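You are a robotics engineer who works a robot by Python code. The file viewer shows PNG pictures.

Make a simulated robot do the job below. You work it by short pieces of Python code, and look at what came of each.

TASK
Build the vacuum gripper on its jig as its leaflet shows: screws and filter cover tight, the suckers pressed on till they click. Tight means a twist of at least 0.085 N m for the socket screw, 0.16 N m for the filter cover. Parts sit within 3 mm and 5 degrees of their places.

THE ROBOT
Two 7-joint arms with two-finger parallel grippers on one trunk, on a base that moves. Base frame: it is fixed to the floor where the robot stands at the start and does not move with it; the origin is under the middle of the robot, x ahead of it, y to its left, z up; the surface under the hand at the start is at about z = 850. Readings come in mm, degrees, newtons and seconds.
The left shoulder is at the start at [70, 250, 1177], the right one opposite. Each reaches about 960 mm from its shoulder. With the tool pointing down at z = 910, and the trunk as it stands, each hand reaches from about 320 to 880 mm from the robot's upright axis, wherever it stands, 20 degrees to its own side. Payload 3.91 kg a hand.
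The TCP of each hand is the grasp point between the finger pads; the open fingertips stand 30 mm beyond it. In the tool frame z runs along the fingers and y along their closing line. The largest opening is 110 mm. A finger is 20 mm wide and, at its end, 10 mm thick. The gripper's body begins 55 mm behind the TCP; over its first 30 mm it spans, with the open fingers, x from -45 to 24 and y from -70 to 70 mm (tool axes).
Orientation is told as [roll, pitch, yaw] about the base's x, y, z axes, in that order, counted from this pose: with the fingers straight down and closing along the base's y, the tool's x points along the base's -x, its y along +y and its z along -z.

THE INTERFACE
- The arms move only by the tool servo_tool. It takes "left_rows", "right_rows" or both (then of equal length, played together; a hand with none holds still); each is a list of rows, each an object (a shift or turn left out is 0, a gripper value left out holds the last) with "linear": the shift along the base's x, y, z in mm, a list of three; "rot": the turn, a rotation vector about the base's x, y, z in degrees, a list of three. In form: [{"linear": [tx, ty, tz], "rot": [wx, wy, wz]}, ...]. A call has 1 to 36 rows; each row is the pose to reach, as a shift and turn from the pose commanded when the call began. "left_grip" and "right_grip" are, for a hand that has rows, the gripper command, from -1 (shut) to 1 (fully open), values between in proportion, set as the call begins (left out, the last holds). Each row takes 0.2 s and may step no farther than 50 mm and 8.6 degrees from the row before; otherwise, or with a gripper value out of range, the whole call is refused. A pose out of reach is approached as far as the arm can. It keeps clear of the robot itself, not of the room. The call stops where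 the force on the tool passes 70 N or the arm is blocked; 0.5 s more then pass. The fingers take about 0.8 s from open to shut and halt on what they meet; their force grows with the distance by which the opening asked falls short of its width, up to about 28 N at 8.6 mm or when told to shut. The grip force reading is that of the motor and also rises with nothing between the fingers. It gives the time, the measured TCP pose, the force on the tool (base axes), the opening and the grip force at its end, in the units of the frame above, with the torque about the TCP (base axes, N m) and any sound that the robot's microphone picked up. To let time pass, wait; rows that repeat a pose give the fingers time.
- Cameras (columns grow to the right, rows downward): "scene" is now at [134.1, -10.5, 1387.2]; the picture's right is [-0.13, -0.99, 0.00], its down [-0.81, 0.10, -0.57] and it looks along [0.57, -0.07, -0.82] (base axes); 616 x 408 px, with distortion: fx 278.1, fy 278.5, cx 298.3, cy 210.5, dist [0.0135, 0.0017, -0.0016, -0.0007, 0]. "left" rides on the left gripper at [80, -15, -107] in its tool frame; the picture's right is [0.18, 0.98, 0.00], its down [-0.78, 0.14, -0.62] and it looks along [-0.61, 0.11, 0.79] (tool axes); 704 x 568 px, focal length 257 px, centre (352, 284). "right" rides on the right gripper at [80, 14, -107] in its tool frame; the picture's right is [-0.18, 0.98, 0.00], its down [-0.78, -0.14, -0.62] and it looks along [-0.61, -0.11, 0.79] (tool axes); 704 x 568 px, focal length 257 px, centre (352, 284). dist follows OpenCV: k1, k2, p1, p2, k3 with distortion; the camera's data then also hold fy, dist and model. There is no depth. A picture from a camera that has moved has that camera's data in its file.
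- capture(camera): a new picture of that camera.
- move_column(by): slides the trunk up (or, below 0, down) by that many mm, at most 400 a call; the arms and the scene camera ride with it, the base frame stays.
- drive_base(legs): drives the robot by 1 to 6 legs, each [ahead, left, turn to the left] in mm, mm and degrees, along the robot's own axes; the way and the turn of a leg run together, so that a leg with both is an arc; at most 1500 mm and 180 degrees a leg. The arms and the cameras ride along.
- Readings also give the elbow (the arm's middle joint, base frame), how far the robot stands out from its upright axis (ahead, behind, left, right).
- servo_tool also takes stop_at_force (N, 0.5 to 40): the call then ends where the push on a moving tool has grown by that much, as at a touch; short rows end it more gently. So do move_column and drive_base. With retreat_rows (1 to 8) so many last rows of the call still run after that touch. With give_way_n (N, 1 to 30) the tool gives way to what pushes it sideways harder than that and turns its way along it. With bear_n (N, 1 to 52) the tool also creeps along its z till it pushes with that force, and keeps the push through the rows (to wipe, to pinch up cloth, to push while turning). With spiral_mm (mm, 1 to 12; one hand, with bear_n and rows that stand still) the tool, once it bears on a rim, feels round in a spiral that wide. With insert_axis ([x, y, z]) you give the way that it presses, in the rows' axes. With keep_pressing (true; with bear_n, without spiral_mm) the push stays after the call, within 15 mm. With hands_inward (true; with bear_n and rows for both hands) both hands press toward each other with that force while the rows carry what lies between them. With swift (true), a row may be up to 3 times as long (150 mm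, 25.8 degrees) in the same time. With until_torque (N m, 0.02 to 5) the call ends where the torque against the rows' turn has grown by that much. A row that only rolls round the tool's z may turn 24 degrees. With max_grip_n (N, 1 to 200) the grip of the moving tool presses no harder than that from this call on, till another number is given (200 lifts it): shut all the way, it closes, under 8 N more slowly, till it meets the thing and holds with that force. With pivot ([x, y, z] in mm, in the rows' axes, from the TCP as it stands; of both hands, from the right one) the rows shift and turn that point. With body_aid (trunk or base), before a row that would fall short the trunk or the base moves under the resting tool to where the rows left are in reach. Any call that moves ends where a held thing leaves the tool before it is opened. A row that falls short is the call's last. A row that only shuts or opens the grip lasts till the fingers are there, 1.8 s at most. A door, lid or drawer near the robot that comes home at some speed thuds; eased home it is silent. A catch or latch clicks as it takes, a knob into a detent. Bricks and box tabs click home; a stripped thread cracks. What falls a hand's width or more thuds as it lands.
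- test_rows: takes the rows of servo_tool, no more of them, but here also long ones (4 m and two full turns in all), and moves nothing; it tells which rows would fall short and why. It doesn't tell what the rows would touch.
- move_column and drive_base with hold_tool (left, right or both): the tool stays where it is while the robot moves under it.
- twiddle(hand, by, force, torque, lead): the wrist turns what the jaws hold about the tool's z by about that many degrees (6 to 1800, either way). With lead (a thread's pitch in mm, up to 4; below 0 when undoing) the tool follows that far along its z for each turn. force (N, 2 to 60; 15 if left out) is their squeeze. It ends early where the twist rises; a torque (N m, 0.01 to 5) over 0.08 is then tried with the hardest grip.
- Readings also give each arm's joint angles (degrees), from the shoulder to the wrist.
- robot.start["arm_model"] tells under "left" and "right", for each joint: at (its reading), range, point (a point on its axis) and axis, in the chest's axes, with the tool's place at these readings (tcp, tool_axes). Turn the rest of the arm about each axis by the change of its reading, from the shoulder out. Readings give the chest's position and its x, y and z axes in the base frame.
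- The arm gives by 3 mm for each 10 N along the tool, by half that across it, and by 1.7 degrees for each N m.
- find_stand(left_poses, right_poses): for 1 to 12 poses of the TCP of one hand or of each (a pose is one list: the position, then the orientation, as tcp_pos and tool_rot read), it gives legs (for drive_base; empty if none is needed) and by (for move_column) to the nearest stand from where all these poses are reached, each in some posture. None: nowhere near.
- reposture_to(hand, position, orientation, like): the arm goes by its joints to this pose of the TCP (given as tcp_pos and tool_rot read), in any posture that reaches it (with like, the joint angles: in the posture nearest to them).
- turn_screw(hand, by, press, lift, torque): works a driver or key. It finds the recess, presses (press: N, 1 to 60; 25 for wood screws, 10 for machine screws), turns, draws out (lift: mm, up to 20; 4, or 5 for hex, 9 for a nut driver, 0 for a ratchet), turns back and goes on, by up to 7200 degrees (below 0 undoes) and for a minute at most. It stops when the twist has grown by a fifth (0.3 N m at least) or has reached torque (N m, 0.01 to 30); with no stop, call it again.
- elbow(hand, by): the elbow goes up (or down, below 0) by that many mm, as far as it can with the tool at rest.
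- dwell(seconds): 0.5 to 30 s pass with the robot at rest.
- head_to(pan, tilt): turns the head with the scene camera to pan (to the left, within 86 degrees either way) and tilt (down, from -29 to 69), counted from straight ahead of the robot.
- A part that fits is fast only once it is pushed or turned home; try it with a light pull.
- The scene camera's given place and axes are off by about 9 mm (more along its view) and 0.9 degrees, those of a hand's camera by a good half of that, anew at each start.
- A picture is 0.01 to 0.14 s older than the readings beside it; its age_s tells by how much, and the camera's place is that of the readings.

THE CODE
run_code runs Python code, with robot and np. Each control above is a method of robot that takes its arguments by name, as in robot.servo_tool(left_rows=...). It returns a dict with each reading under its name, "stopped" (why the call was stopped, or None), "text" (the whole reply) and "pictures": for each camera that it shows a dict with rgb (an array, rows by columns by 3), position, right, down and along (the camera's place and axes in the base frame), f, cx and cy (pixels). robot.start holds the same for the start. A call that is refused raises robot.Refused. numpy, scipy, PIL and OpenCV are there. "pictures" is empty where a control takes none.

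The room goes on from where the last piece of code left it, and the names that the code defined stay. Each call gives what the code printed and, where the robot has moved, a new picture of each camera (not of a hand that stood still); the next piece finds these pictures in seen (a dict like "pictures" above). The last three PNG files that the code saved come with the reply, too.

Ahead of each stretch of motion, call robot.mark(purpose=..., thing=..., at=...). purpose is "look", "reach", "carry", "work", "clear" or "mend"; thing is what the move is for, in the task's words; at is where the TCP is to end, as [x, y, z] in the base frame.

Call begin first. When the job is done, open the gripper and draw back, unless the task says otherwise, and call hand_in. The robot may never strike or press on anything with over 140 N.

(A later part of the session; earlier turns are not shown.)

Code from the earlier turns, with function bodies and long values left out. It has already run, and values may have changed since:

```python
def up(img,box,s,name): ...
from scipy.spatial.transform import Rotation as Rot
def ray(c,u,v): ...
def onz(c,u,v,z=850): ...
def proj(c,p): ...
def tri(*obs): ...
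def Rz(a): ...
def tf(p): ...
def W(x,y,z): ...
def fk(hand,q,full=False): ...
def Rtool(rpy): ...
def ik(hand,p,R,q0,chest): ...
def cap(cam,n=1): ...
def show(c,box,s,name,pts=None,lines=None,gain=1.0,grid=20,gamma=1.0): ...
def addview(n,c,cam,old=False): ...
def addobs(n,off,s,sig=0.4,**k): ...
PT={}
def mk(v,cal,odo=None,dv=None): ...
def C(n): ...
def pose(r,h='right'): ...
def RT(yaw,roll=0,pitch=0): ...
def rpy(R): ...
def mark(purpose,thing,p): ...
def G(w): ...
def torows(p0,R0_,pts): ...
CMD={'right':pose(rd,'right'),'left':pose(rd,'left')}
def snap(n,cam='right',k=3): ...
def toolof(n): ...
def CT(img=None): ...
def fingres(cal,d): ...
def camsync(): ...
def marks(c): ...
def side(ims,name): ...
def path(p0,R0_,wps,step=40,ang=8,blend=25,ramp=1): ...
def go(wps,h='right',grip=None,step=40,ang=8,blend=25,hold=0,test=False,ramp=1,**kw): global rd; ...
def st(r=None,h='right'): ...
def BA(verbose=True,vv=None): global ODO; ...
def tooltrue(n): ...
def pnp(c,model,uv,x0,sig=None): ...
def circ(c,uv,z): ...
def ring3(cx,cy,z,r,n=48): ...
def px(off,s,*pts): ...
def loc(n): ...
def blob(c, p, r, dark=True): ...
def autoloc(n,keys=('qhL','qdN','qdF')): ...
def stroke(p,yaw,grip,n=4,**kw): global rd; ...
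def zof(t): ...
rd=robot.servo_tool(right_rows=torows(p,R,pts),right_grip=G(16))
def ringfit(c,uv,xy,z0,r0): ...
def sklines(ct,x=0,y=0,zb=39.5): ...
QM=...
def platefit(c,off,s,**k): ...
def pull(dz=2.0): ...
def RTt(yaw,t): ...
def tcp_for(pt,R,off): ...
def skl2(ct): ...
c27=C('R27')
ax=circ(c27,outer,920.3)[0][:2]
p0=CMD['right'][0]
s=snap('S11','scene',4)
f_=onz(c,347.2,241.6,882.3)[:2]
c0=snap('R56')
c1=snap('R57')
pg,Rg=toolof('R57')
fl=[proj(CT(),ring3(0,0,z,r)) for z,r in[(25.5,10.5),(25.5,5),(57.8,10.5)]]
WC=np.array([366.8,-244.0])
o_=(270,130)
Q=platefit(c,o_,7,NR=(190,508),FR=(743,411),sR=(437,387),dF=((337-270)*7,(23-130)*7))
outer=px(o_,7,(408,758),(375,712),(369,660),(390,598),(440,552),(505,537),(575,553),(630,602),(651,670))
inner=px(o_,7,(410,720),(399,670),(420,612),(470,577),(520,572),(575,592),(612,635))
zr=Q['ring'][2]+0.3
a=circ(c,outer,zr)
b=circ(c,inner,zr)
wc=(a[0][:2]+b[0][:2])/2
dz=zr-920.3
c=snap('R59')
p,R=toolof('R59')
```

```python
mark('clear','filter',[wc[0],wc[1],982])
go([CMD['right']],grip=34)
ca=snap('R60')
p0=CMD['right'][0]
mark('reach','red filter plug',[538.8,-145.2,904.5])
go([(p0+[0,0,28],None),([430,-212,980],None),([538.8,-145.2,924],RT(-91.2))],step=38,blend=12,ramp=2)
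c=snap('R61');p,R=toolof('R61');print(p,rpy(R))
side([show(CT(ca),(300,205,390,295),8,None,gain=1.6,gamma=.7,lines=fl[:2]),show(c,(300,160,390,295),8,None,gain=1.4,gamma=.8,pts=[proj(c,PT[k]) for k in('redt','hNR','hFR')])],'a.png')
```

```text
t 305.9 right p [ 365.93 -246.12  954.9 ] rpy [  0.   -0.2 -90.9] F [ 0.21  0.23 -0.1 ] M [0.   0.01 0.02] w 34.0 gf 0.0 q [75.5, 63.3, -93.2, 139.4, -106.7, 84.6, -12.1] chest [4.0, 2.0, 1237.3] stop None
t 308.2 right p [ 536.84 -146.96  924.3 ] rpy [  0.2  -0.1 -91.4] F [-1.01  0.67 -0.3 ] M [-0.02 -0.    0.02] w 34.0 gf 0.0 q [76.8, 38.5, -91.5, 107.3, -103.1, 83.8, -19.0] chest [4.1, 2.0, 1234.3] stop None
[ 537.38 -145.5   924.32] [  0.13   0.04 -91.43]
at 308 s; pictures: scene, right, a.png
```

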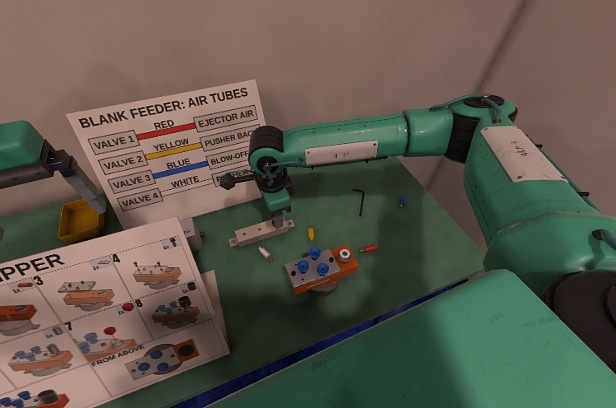

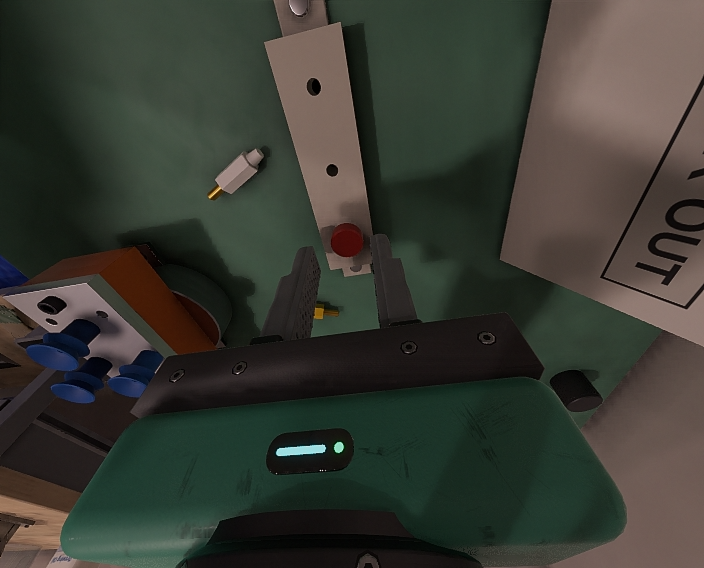

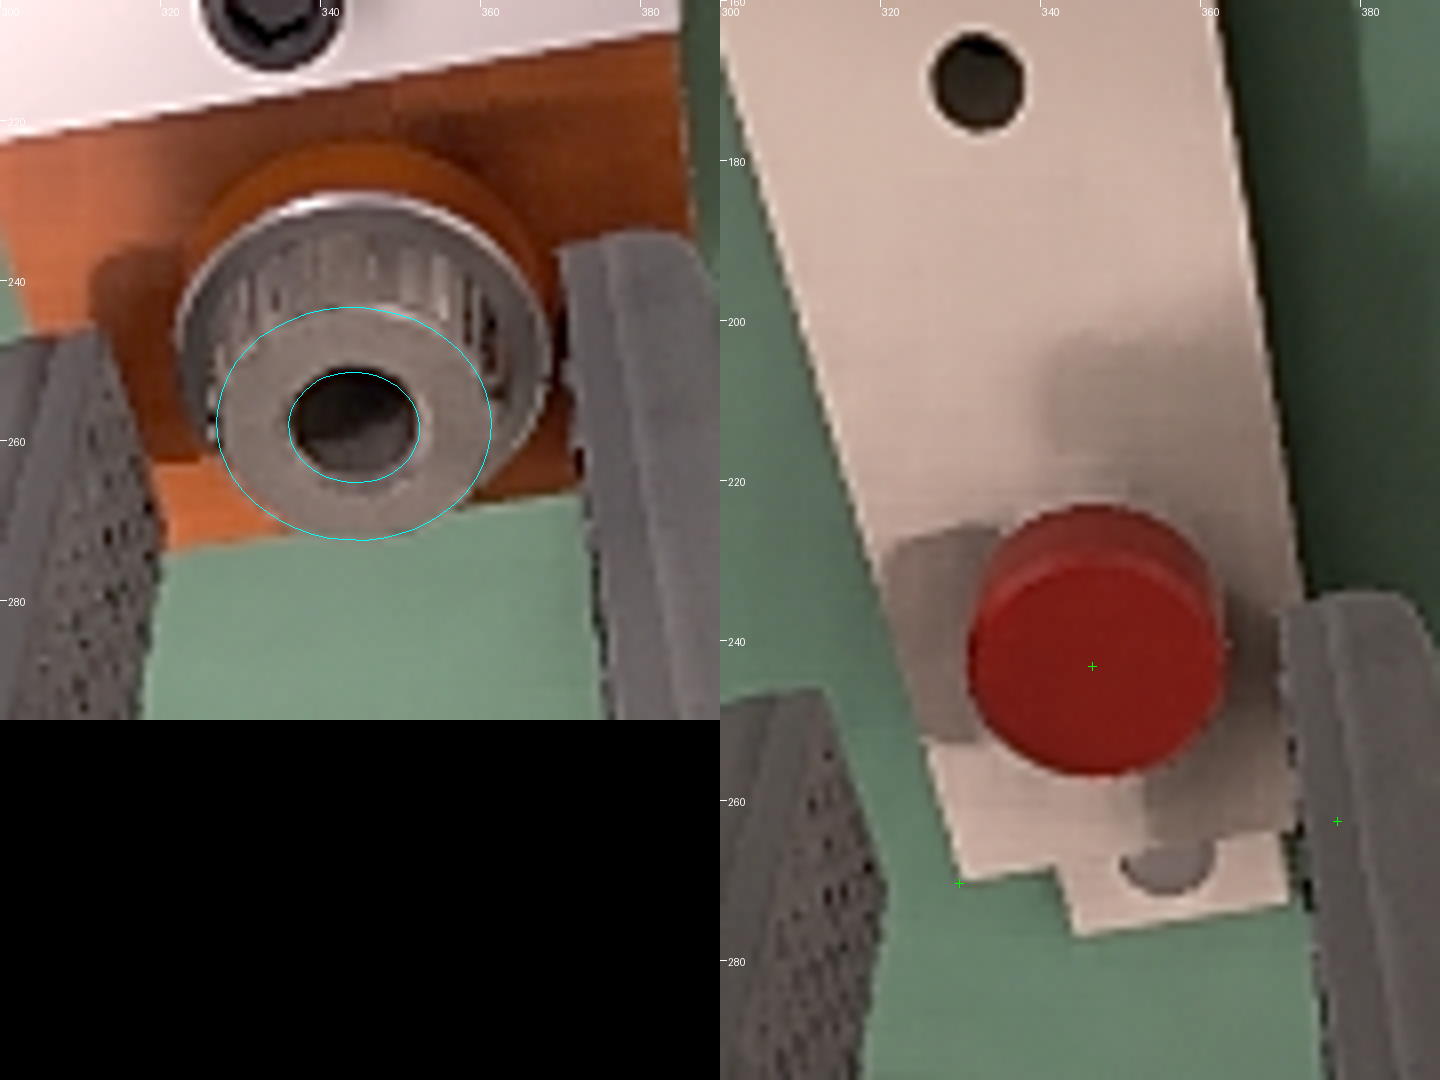

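```python
CMD['right']=toolof('R61')
f_=onz(c,347.0,243.2,880.6)[:2];print(f_)
go([([f_[0],f_[1],914],RT(-91.2)),([f_[0],f_[1],904.7],None)],step=10,ramp=1)
c0=snap('R62')
go([CMD['right']],grip=0)
c1=snap('R63');pg,Rg=toolof('R63');print(pg,rpy(Rg))
rl=[proj(CT(),ring3(0,0,z,r)) for z,r in[(24.1,10.8),(33.6,10.8)]]
side([show(CT(c0),(300,205,390,295),8,None,gain=1.6,gamma=.7,lines=rl),show(CT(c1),(300,205,390,295),8,None,gain=1.6,gamma=.7,lines=rl)],'a.png')
WC=np.array([365.8,-243.9])
if 17<rd['right_grip_width']<23:
    mark('carry','red plug into the filter',[WC[0],WC[1],962])
    go([([f_[0],f_[1],932],None),([440,-228,986],None),([WC[0],WC[1],986],None)],step=34,ramp=3,blend=14)
    c=snap('R64');p,R=toolof('R64');print(p,rpy(R))
    show(c,(270,130,430,300),7,'b.png',gain=1.3,gamma=.8,lines=rl)
    s=snap('S12','scene',4)
    show(s,(300,205,390,285),12,'c.png',gain=1.4)
```

```text
[ 539.   -145.31]
t 309.1 right p [ 540.   -148.47  904.6 ] rpy [ -0.1  -0.1 -90.8] F [-0.01  1.21  1.3 ] M [ 0.02 -0.01  0.01] w 34.0 gf 0.0 q [75.3, 38.0, -92.3, 105.8, -104.5, 82.3, -20.2] chest [4.1, 2.0, 1234.3] stop None
t 309.6 right p [ 540.07 -148.07  904.6 ] rpy [ -0.1  -0.1 -90.8] F [-0.58 -0.07  0.  ] M [-0.03 -0.03  0.01] w 20.8 gf 27.2 q [75.3, 37.9, -92.3, 105.7, -104.5, 82.4, -20.2] chest [4.0, 2.0, 1234.3] stop None
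[ 540.67 -146.21  904.65] [ -0.02  -0.11 -90.97]
t 312.2 right p [ 365.72 -245.36  985.  ] rpy [ -0.1   0.  -90.8] F [ 0.93  1.12 -0.8 ] M [-0.01  0.03 -0.02] w 20.8 gf 28.3 q [78.4, 63.8, -89.8, 140.6, -101.2, 87.6, -12.1] chest [3.8, -0.0, 1235.6] stop None
[ 365.29 -245.2   985.46] [ -0.12  -0.02 -91.12]
at 312 s; pictures: scene, right, a.png, b.png, c.png
```

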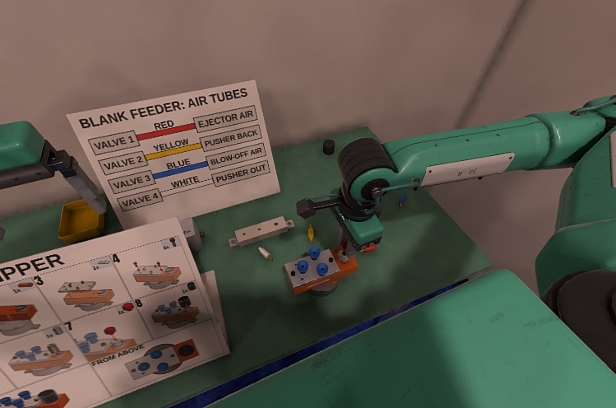

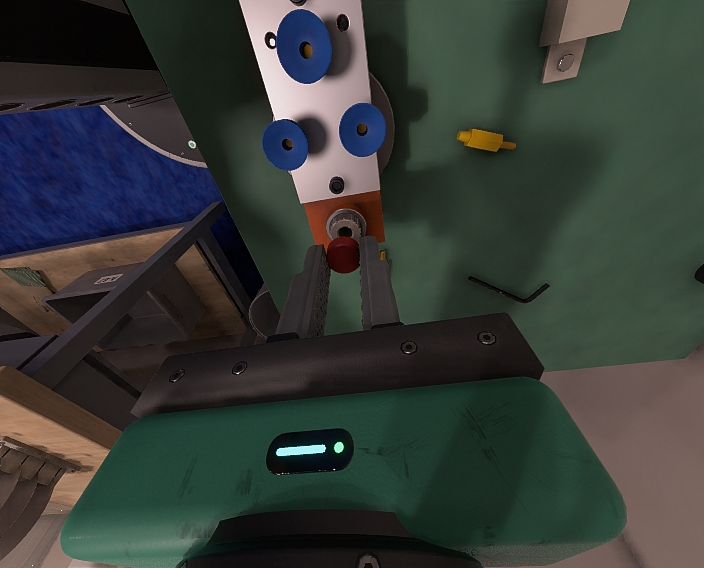

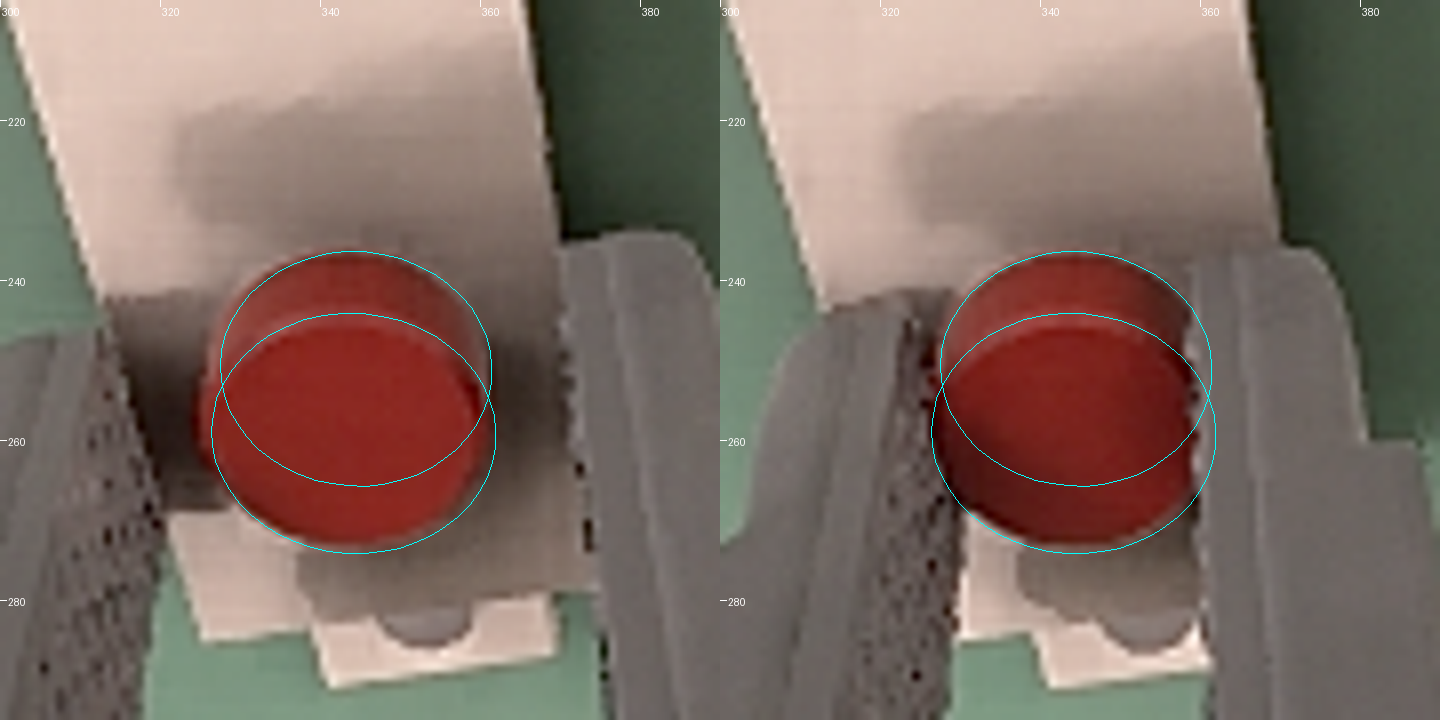

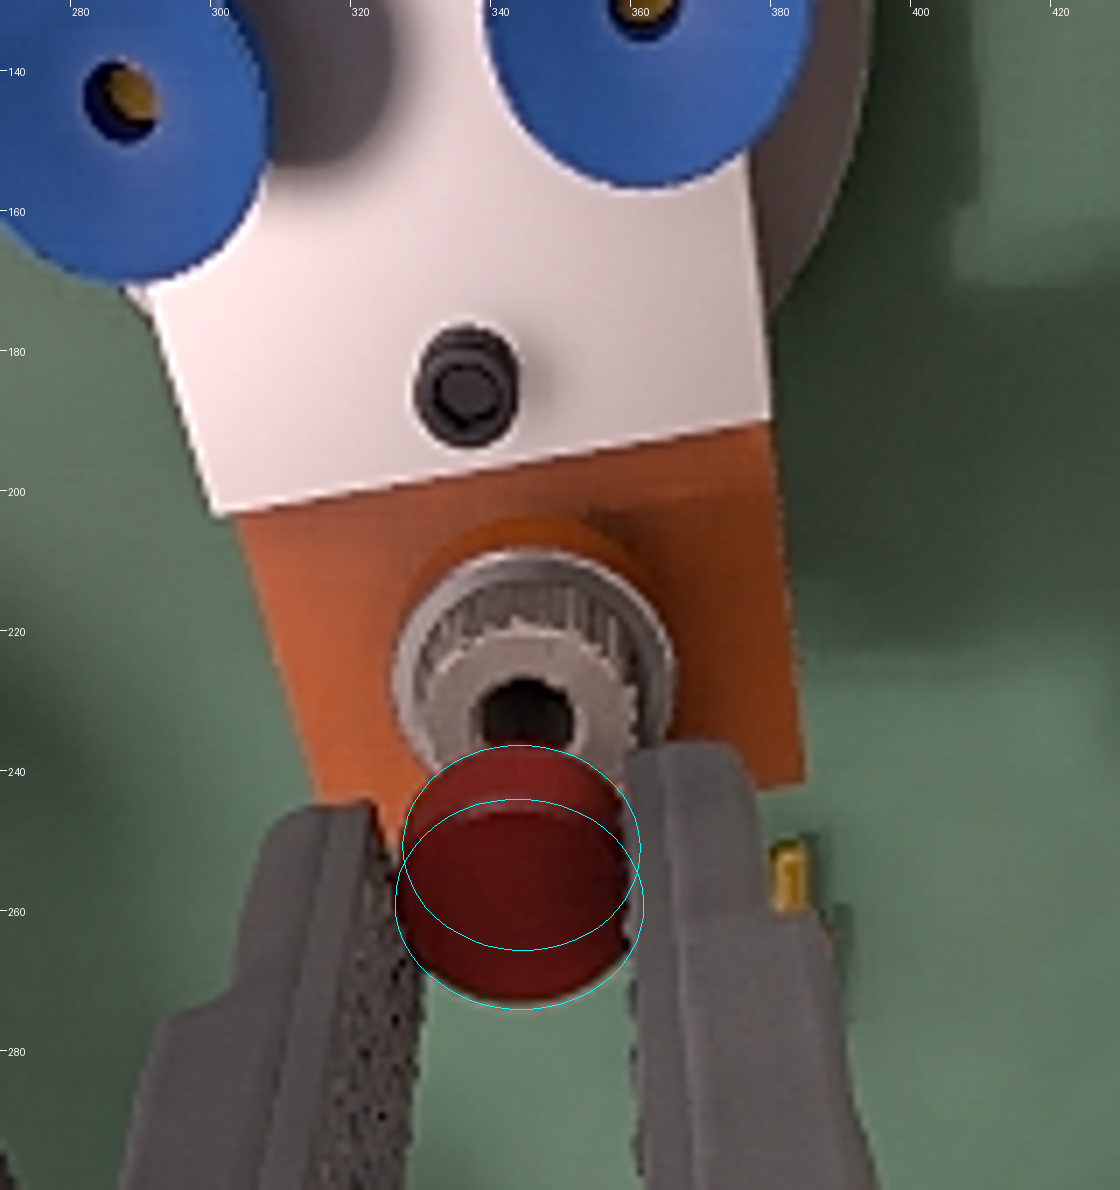

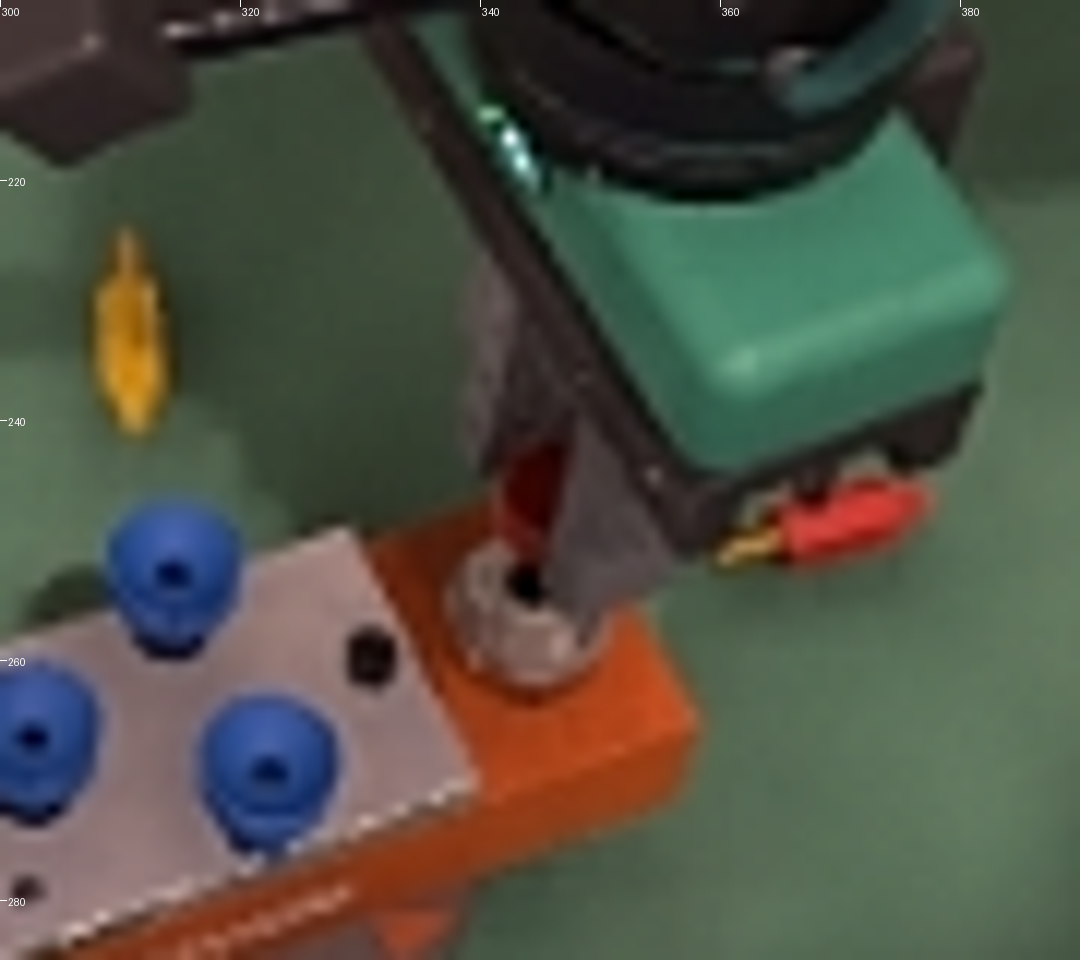

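```python
o_=(270,130)
Q=platefit(c,o_,7,NR=(213,518),FR=(771,417),sR=(466,393),dF=((342.7-270)*7,(22.5-130)*7))
zf=Q['ring'][2]+8.6
b=onz(c,345.1,232.7,zf);print(Q['ring'],b,'stem',p+R@[0.3,0,43])
CMD['right']=(p,R)
t=b[:2]+[0,-0.3]
mark('work','red plug pressed into the filter',[t[0],t[1],zf+33.6])
go([([t[0],t[1],zf+48],RT(-91.1)),([t[0],t[1],zf+29],None)],step=3.5,blend=2,hold=1,stop_at_force=13)
c=snap('R65');p,R=toolof('R65');print(p,rpy(R),zf+33.6)
show(c,(270,130,430,300),7,'b.png',gain=1.3,gamma=.8,lines=rl)
```

```text
pnp [ 368.47 -168.94  919.63    0.03    0.03   -2.03] rms 0.27 sd [0.1  0.08 0.28 0.15 0.15 0.12]
[ 365.78 -244.9   919.59] [ 365.39 -243.93  928.19] stem [ 365.2  -244.91  942.46]
t 314.8 right p [ 367.17 -243.82  964.4 ] rpy [  0.   -0.1 -90.8] F [-0.35 -1.27  2.7 ] M [-0.05 -0.03  0.04] w 20.8 gf 28.2 q [75.8, 63.2, -91.1, 139.6, -104.8, 86.1, -12.2] chest [3.8, 0.1, 1235.5] stop stopped in row 11 (right hand): the force on the tool changed by as much as was asked; the commanded pose now lies on the row's line, as far along as the tool got
[ 367.78 -243.32  964.65] [  0.08  -0.05 -91.01] 961.7925431109489
at 315 s; pictures: scene, right, b.png
```

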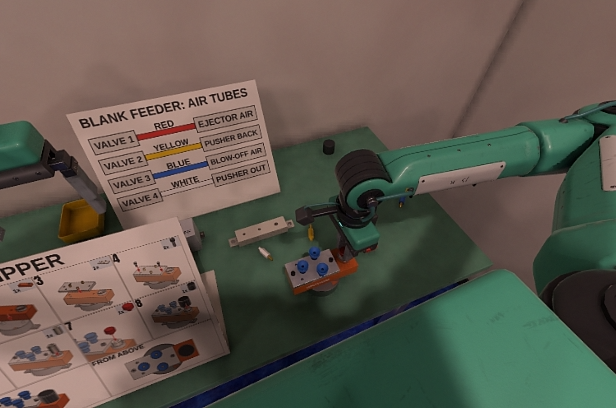

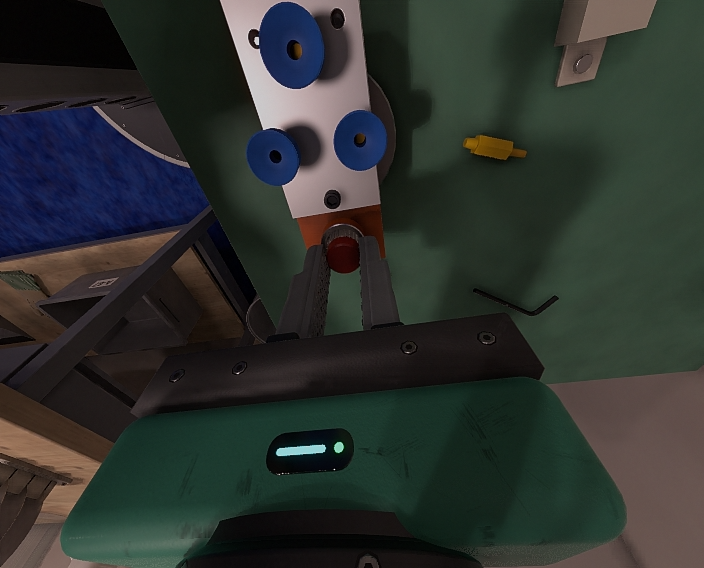

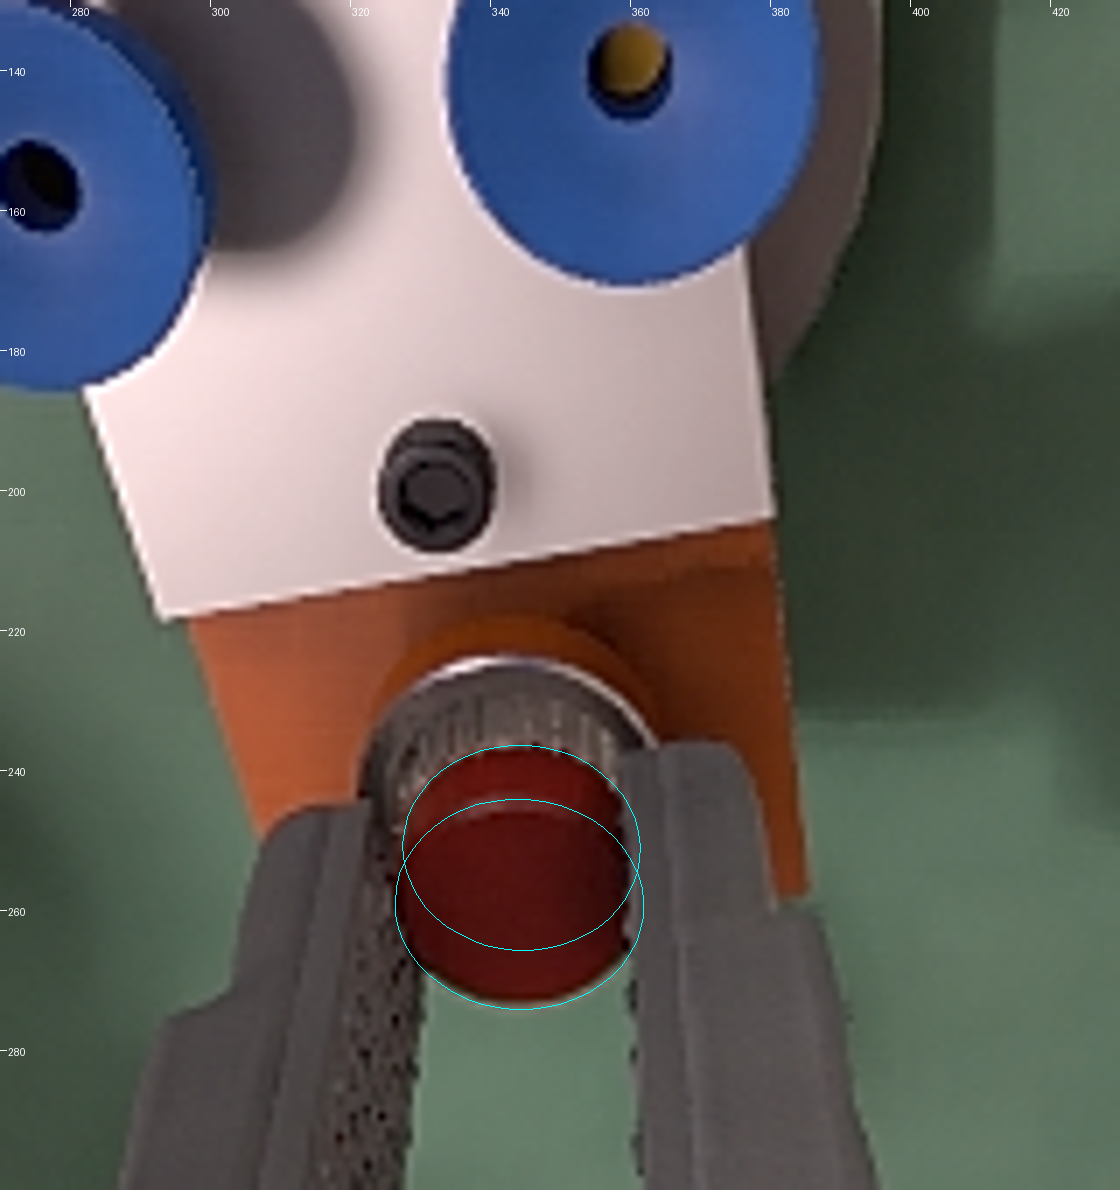

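```python
o_=(270,130)
def platefit(c,off,s,sz=3,**k):
    x=pnp(c,[QM[a] for a in k],px(off,s,*k.values()),[368.8,-167.7,920,0,0,-1.5],[5,5,sz,.1,.1,3])
    Q=Rot.from_euler('xyz',x[3:],degrees=True).as_matrix();return {a:Q@np.array(v)+x[:3] for a,v in QM.items()}
def tocrop(q,o,s): return ((q[0]-o[0])*s,(q[1]-o[1])*s)
Qa=platefit(C('R65'),o_,7,NR=(161,623),FR=(776,517),sR=(435,495),dF=tocrop(blob(C('R65'),PT['qdF'],2.8),o_,7))
Qb=platefit(C('R59'),o_,7,NR=(156,665),FR=(805,556),sR=(447,533),dF=tocrop((340,13),o_,7))
print('TCP over plate: plug',toolof('R65')[0][2]-Qa['sR'][2]+6,'filter',toolof('R59')[0][2]-Qb['sR'][2]+6)
c62=C('R63')
h1=blob(c62,np.array([540.65,-60.9,871]),3.2);h2=blob(c62,np.array([539.7,-100.8,871]),3.2)
c61=C('R61');g1=blob(c61,np.array([540.65,-60.9,871]),3.2);g2=blob(c61,np.array([539.7,-100.8,871]),3.2)
c34=C('R34')
print(tri((c61,*g1),(c34,445/5,960/5)),tri((c61,*g2),(c34,421/5,682/5)))
for z in(868,869,870,871,872): print(z,np.linalg.norm(onz(c62,*h1,z)-onz(c62,*h2,z)),np.linalg.norm(onz(c61,*g1,z)-onz(c61,*g2,z)))
# plug's lower edge and top in the holder
print('plug low',ringfit(c34,px((0,0),5,(345,132),(420,185),(475,260),(500,340),(490,380),(450,396)),PT['redt'][:2],871,11))
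print('plug top',ringfit(c34,px((0,0),5,(177,180),(195,125),(245,109),(330,140),(405,225),(440,320),(425,378),(385,395),(300,362),(215,272)),PT['redt'][:2],880,11))
s=snap('S13','scene',6);l=snap('L2','left',6)
side([show(s,(320,225,370,275),16,None,gain=1.6),show(l,(0,0,100,100),8,None,gain=1.6)],'c.png')
side([show(C('S0'),(10,325,70,385),13,None,gain=1.6),show(C('L1'),(325,20,445,85),8,None,gain=1.4).rotate(180)],'a.png')
```

```text
pnp [ 368.33 -168.98  918.3    -0.01   -0.02   -1.34] rms 0.20 sd [0.09 0.07 0.26 0.1  0.1  0.11]
pnp [ 368.73 -168.7   918.7    -0.     -0.     -1.84] rms 0.09 sd [0.08 0.07 0.23 0.1  0.1  0.1 ]
TCP over plate: plug 46.34134223784952 filter 35.42112396389848
(array([541.04, -61.13, 871.5 ]), [0.2, 0.2]) (array([ 539.98, -100.94,  871.35]), [0.1, 0.1])
868 40.597641621898035 40.591311316881885
869 40.31619433017633 40.34405581319127
870 40.034747038454654 40.09680030950066
871 39.75329974673297 39.849544805810055
872 39.471852455011266 39.60228930211945
plug low (array([871.92,  10.97]), np.float64(0.2555280522742371))
plug top (array([879.72,  11.1 ]), np.float64(0.5525895957052209))
at 315 s; pictures: c.png, a.png
```

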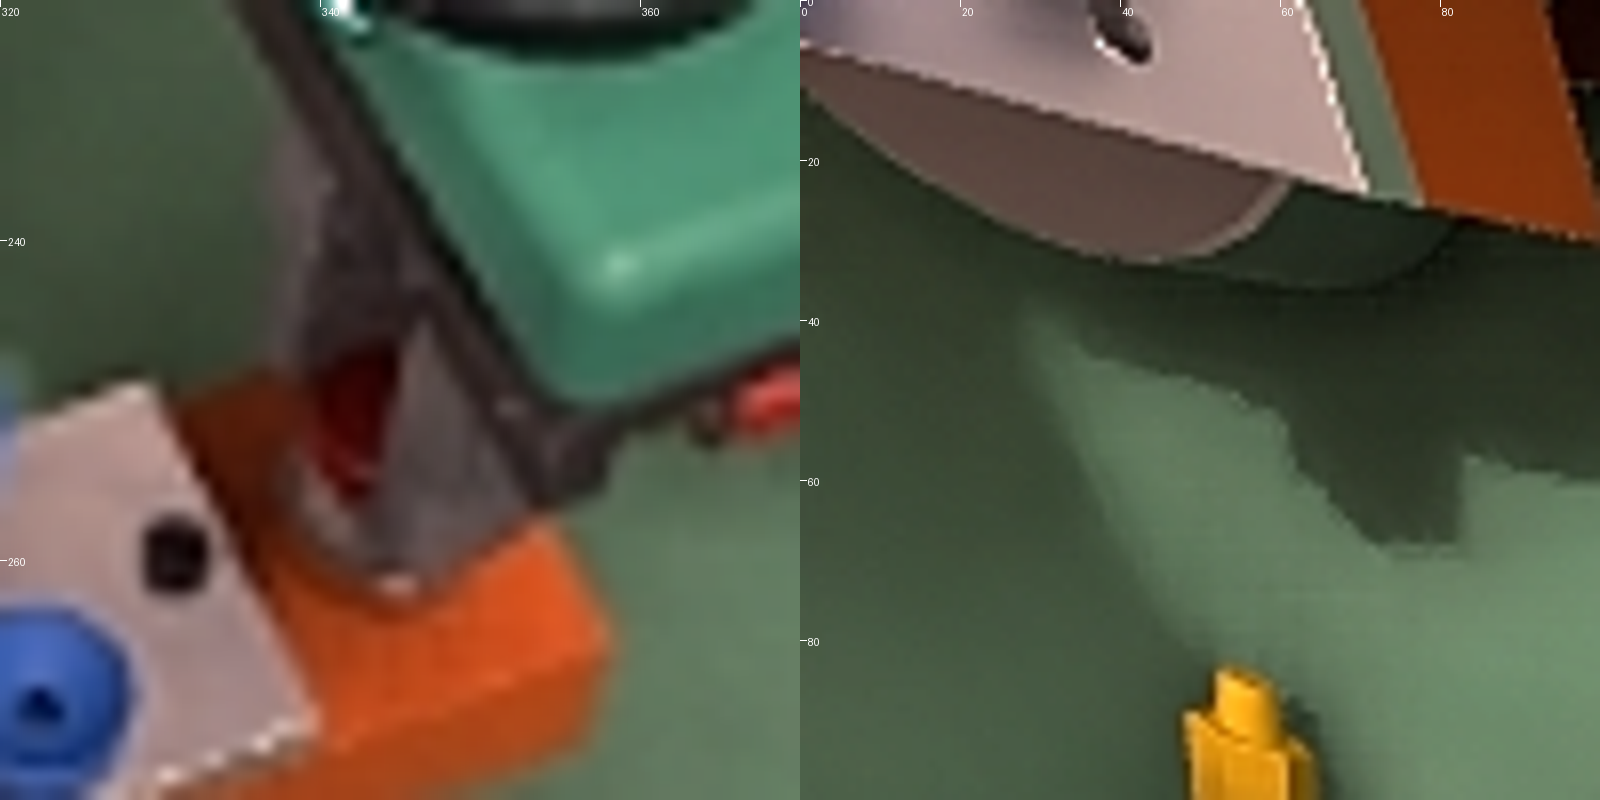

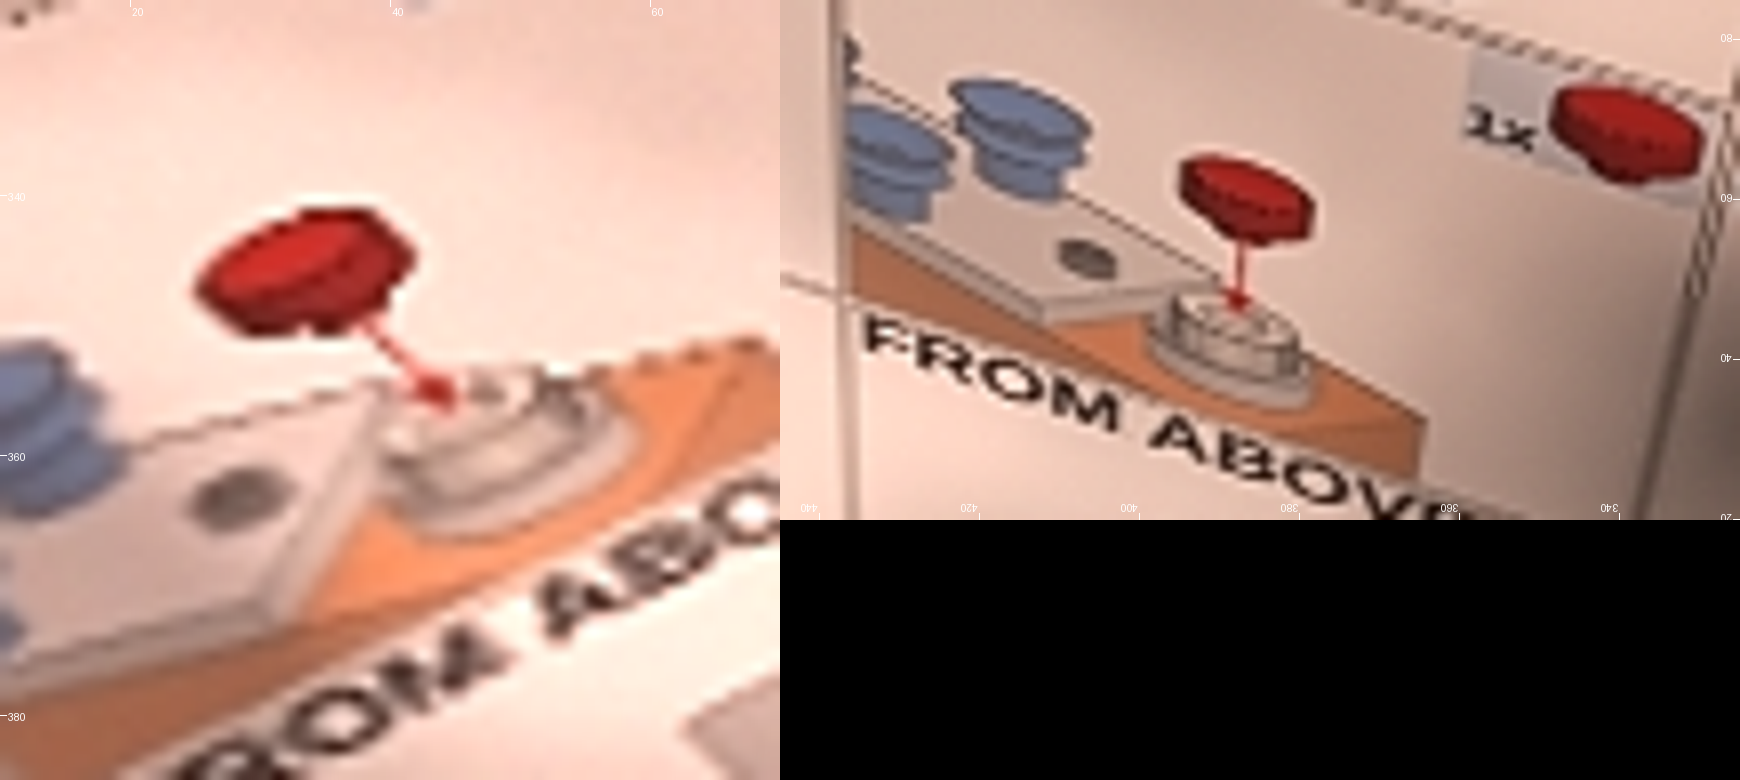

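```python
p0=CMD['right'][0].copy()
go([(p0+[0,0,-5.2],None)],step=2,blend=0,hold=2)
c=snap('R66');p,R=toolof('R66');print(p,rpy(R))
side([show(C('R65'),(285,170,400,290),7,None,gain=1.3,gamma=.8,lines=rl),show(c,(285,170,400,290),7,None,gain=1.3,gamma=.8,lines=rl)],'b.png')
```

```text
t 316.1 right p [ 367.07 -243.56  964.3 ] rpy [  0.   -0.2 -90.8] F [-0.97 -2.42 17.  ] M [-0.11  0.06  0.  ] w 20.8 gf 27.8 q [75.7, 63.1, -91.1, 139.4, -104.9, 86.1, -12.3] chest [2.6, 0.5, 1236.2] stop None
[ 367.7  -242.99  964.66] [  0.08  -0.13 -91.  ]
at 316 s; pictures: scene, b.png
```

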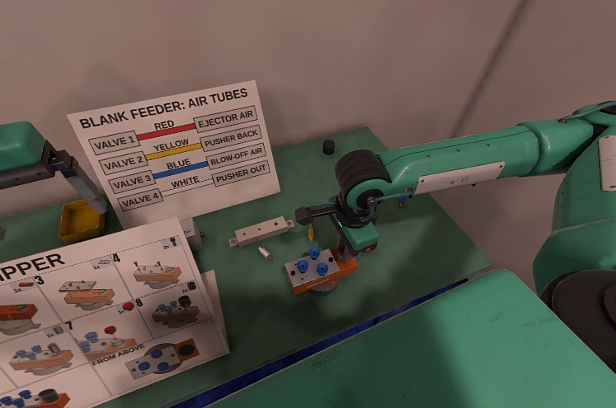

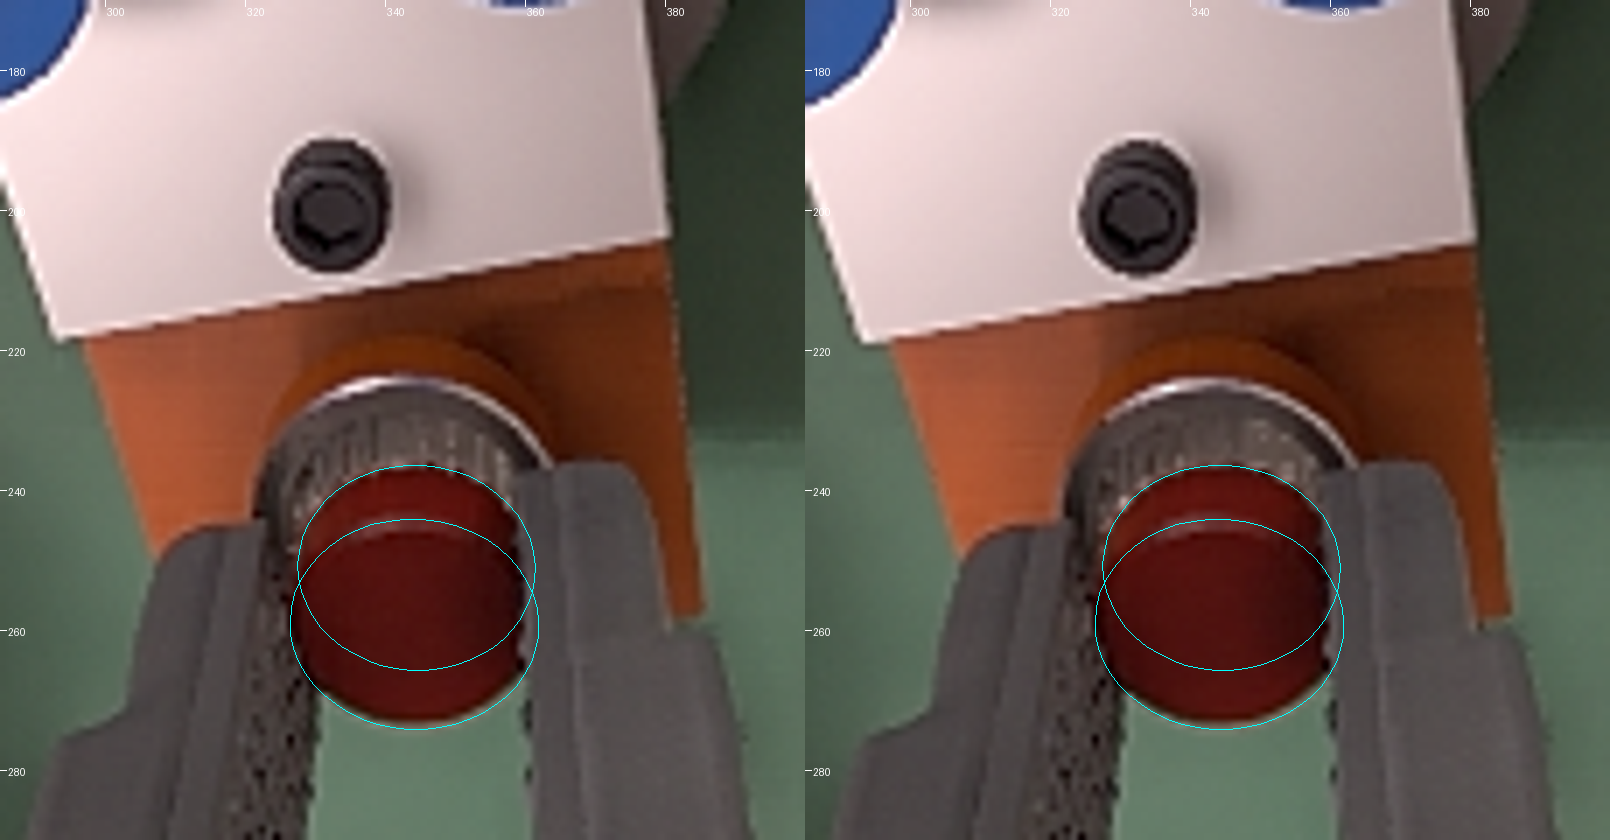

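```python
mark('clear','red plug',[p0[0],p0[1],986])
go([(p0+[0,0,0.3],None)],grip=50,step=6)
ca=snap('R67')
mark('reach','filter cover',[765.3,-413,900.5])
go([(p0+[0,0,20],None),([480,-290,978],RT(-84))],step=38,blend=12,ramp=1)
cb=snap('R68',k=4)
q=proj(cb,[366.5,-244,930]);print(q)
go([([765,-413,930],RT(-18))],step=42,ramp=2,ang=8.3)
c=snap('R69');p,R=toolof('R69');print(p,rpy(R))
side([show(CT(ca),(300,205,390,295),8,None,gain=1.6,gamma=.7,lines=rl),show(cb,(q[0]-50,q[1]-50,q[0]+50,q[1]+50),9,None,gain=1.6,gamma=.8)],'a.png')
show(c,(290,190,400,300),9,'b.png',gain=2,gamma=.7)
s=snap('S14','scene',4)
show(s,(270,225,380,305),12,'c.png',gain=1.4)
```

```text
t 316.9 right p [ 366.84 -243.34  964.5 ] rpy [ -0.1  -0.2 -90.8] F [-0.36 -0.06 -0.2 ] M [-0.   -0.01 -0.01] w 49.8 gf 0.1 q [75.7, 63.1, -91.0, 139.6, -104.8, 86.2, -12.1] chest [3.1, 2.2, 1235.4] stop None
t 318.4 right p [ 480.38 -291.71  976.5 ] rpy [ -0.4   0.2 -83.9] F [-0.12 -1.26 -0.4 ] M [-0.03  0.01  0.  ] w 49.8 gf 0.1 q [79.2, 62.5, -88.3, 120.9, -98.2, 85.9, -37.4] chest [4.0, 1.4, 1237.0] stop None
[144.22 184.48]
t 320.8 right p [ 765.58 -412.34  928.8 ] rpy [ -0.    0.2 -17.8] F [ 0.54 -0.02 -0.5 ] M [-0.01  0.02  0.01] w 49.8 gf 0.2 q [79.8, 36.1, -88.3, 48.1, -93.2, 81.3, -150.1] chest [5.1, 2.1, 1237.7] stop None
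[ 764.71 -413.31  928.96] [ -0.02   0.25 -18.  ]
at 321 s; pictures: scene, right, a.png, b.png, c.png
```

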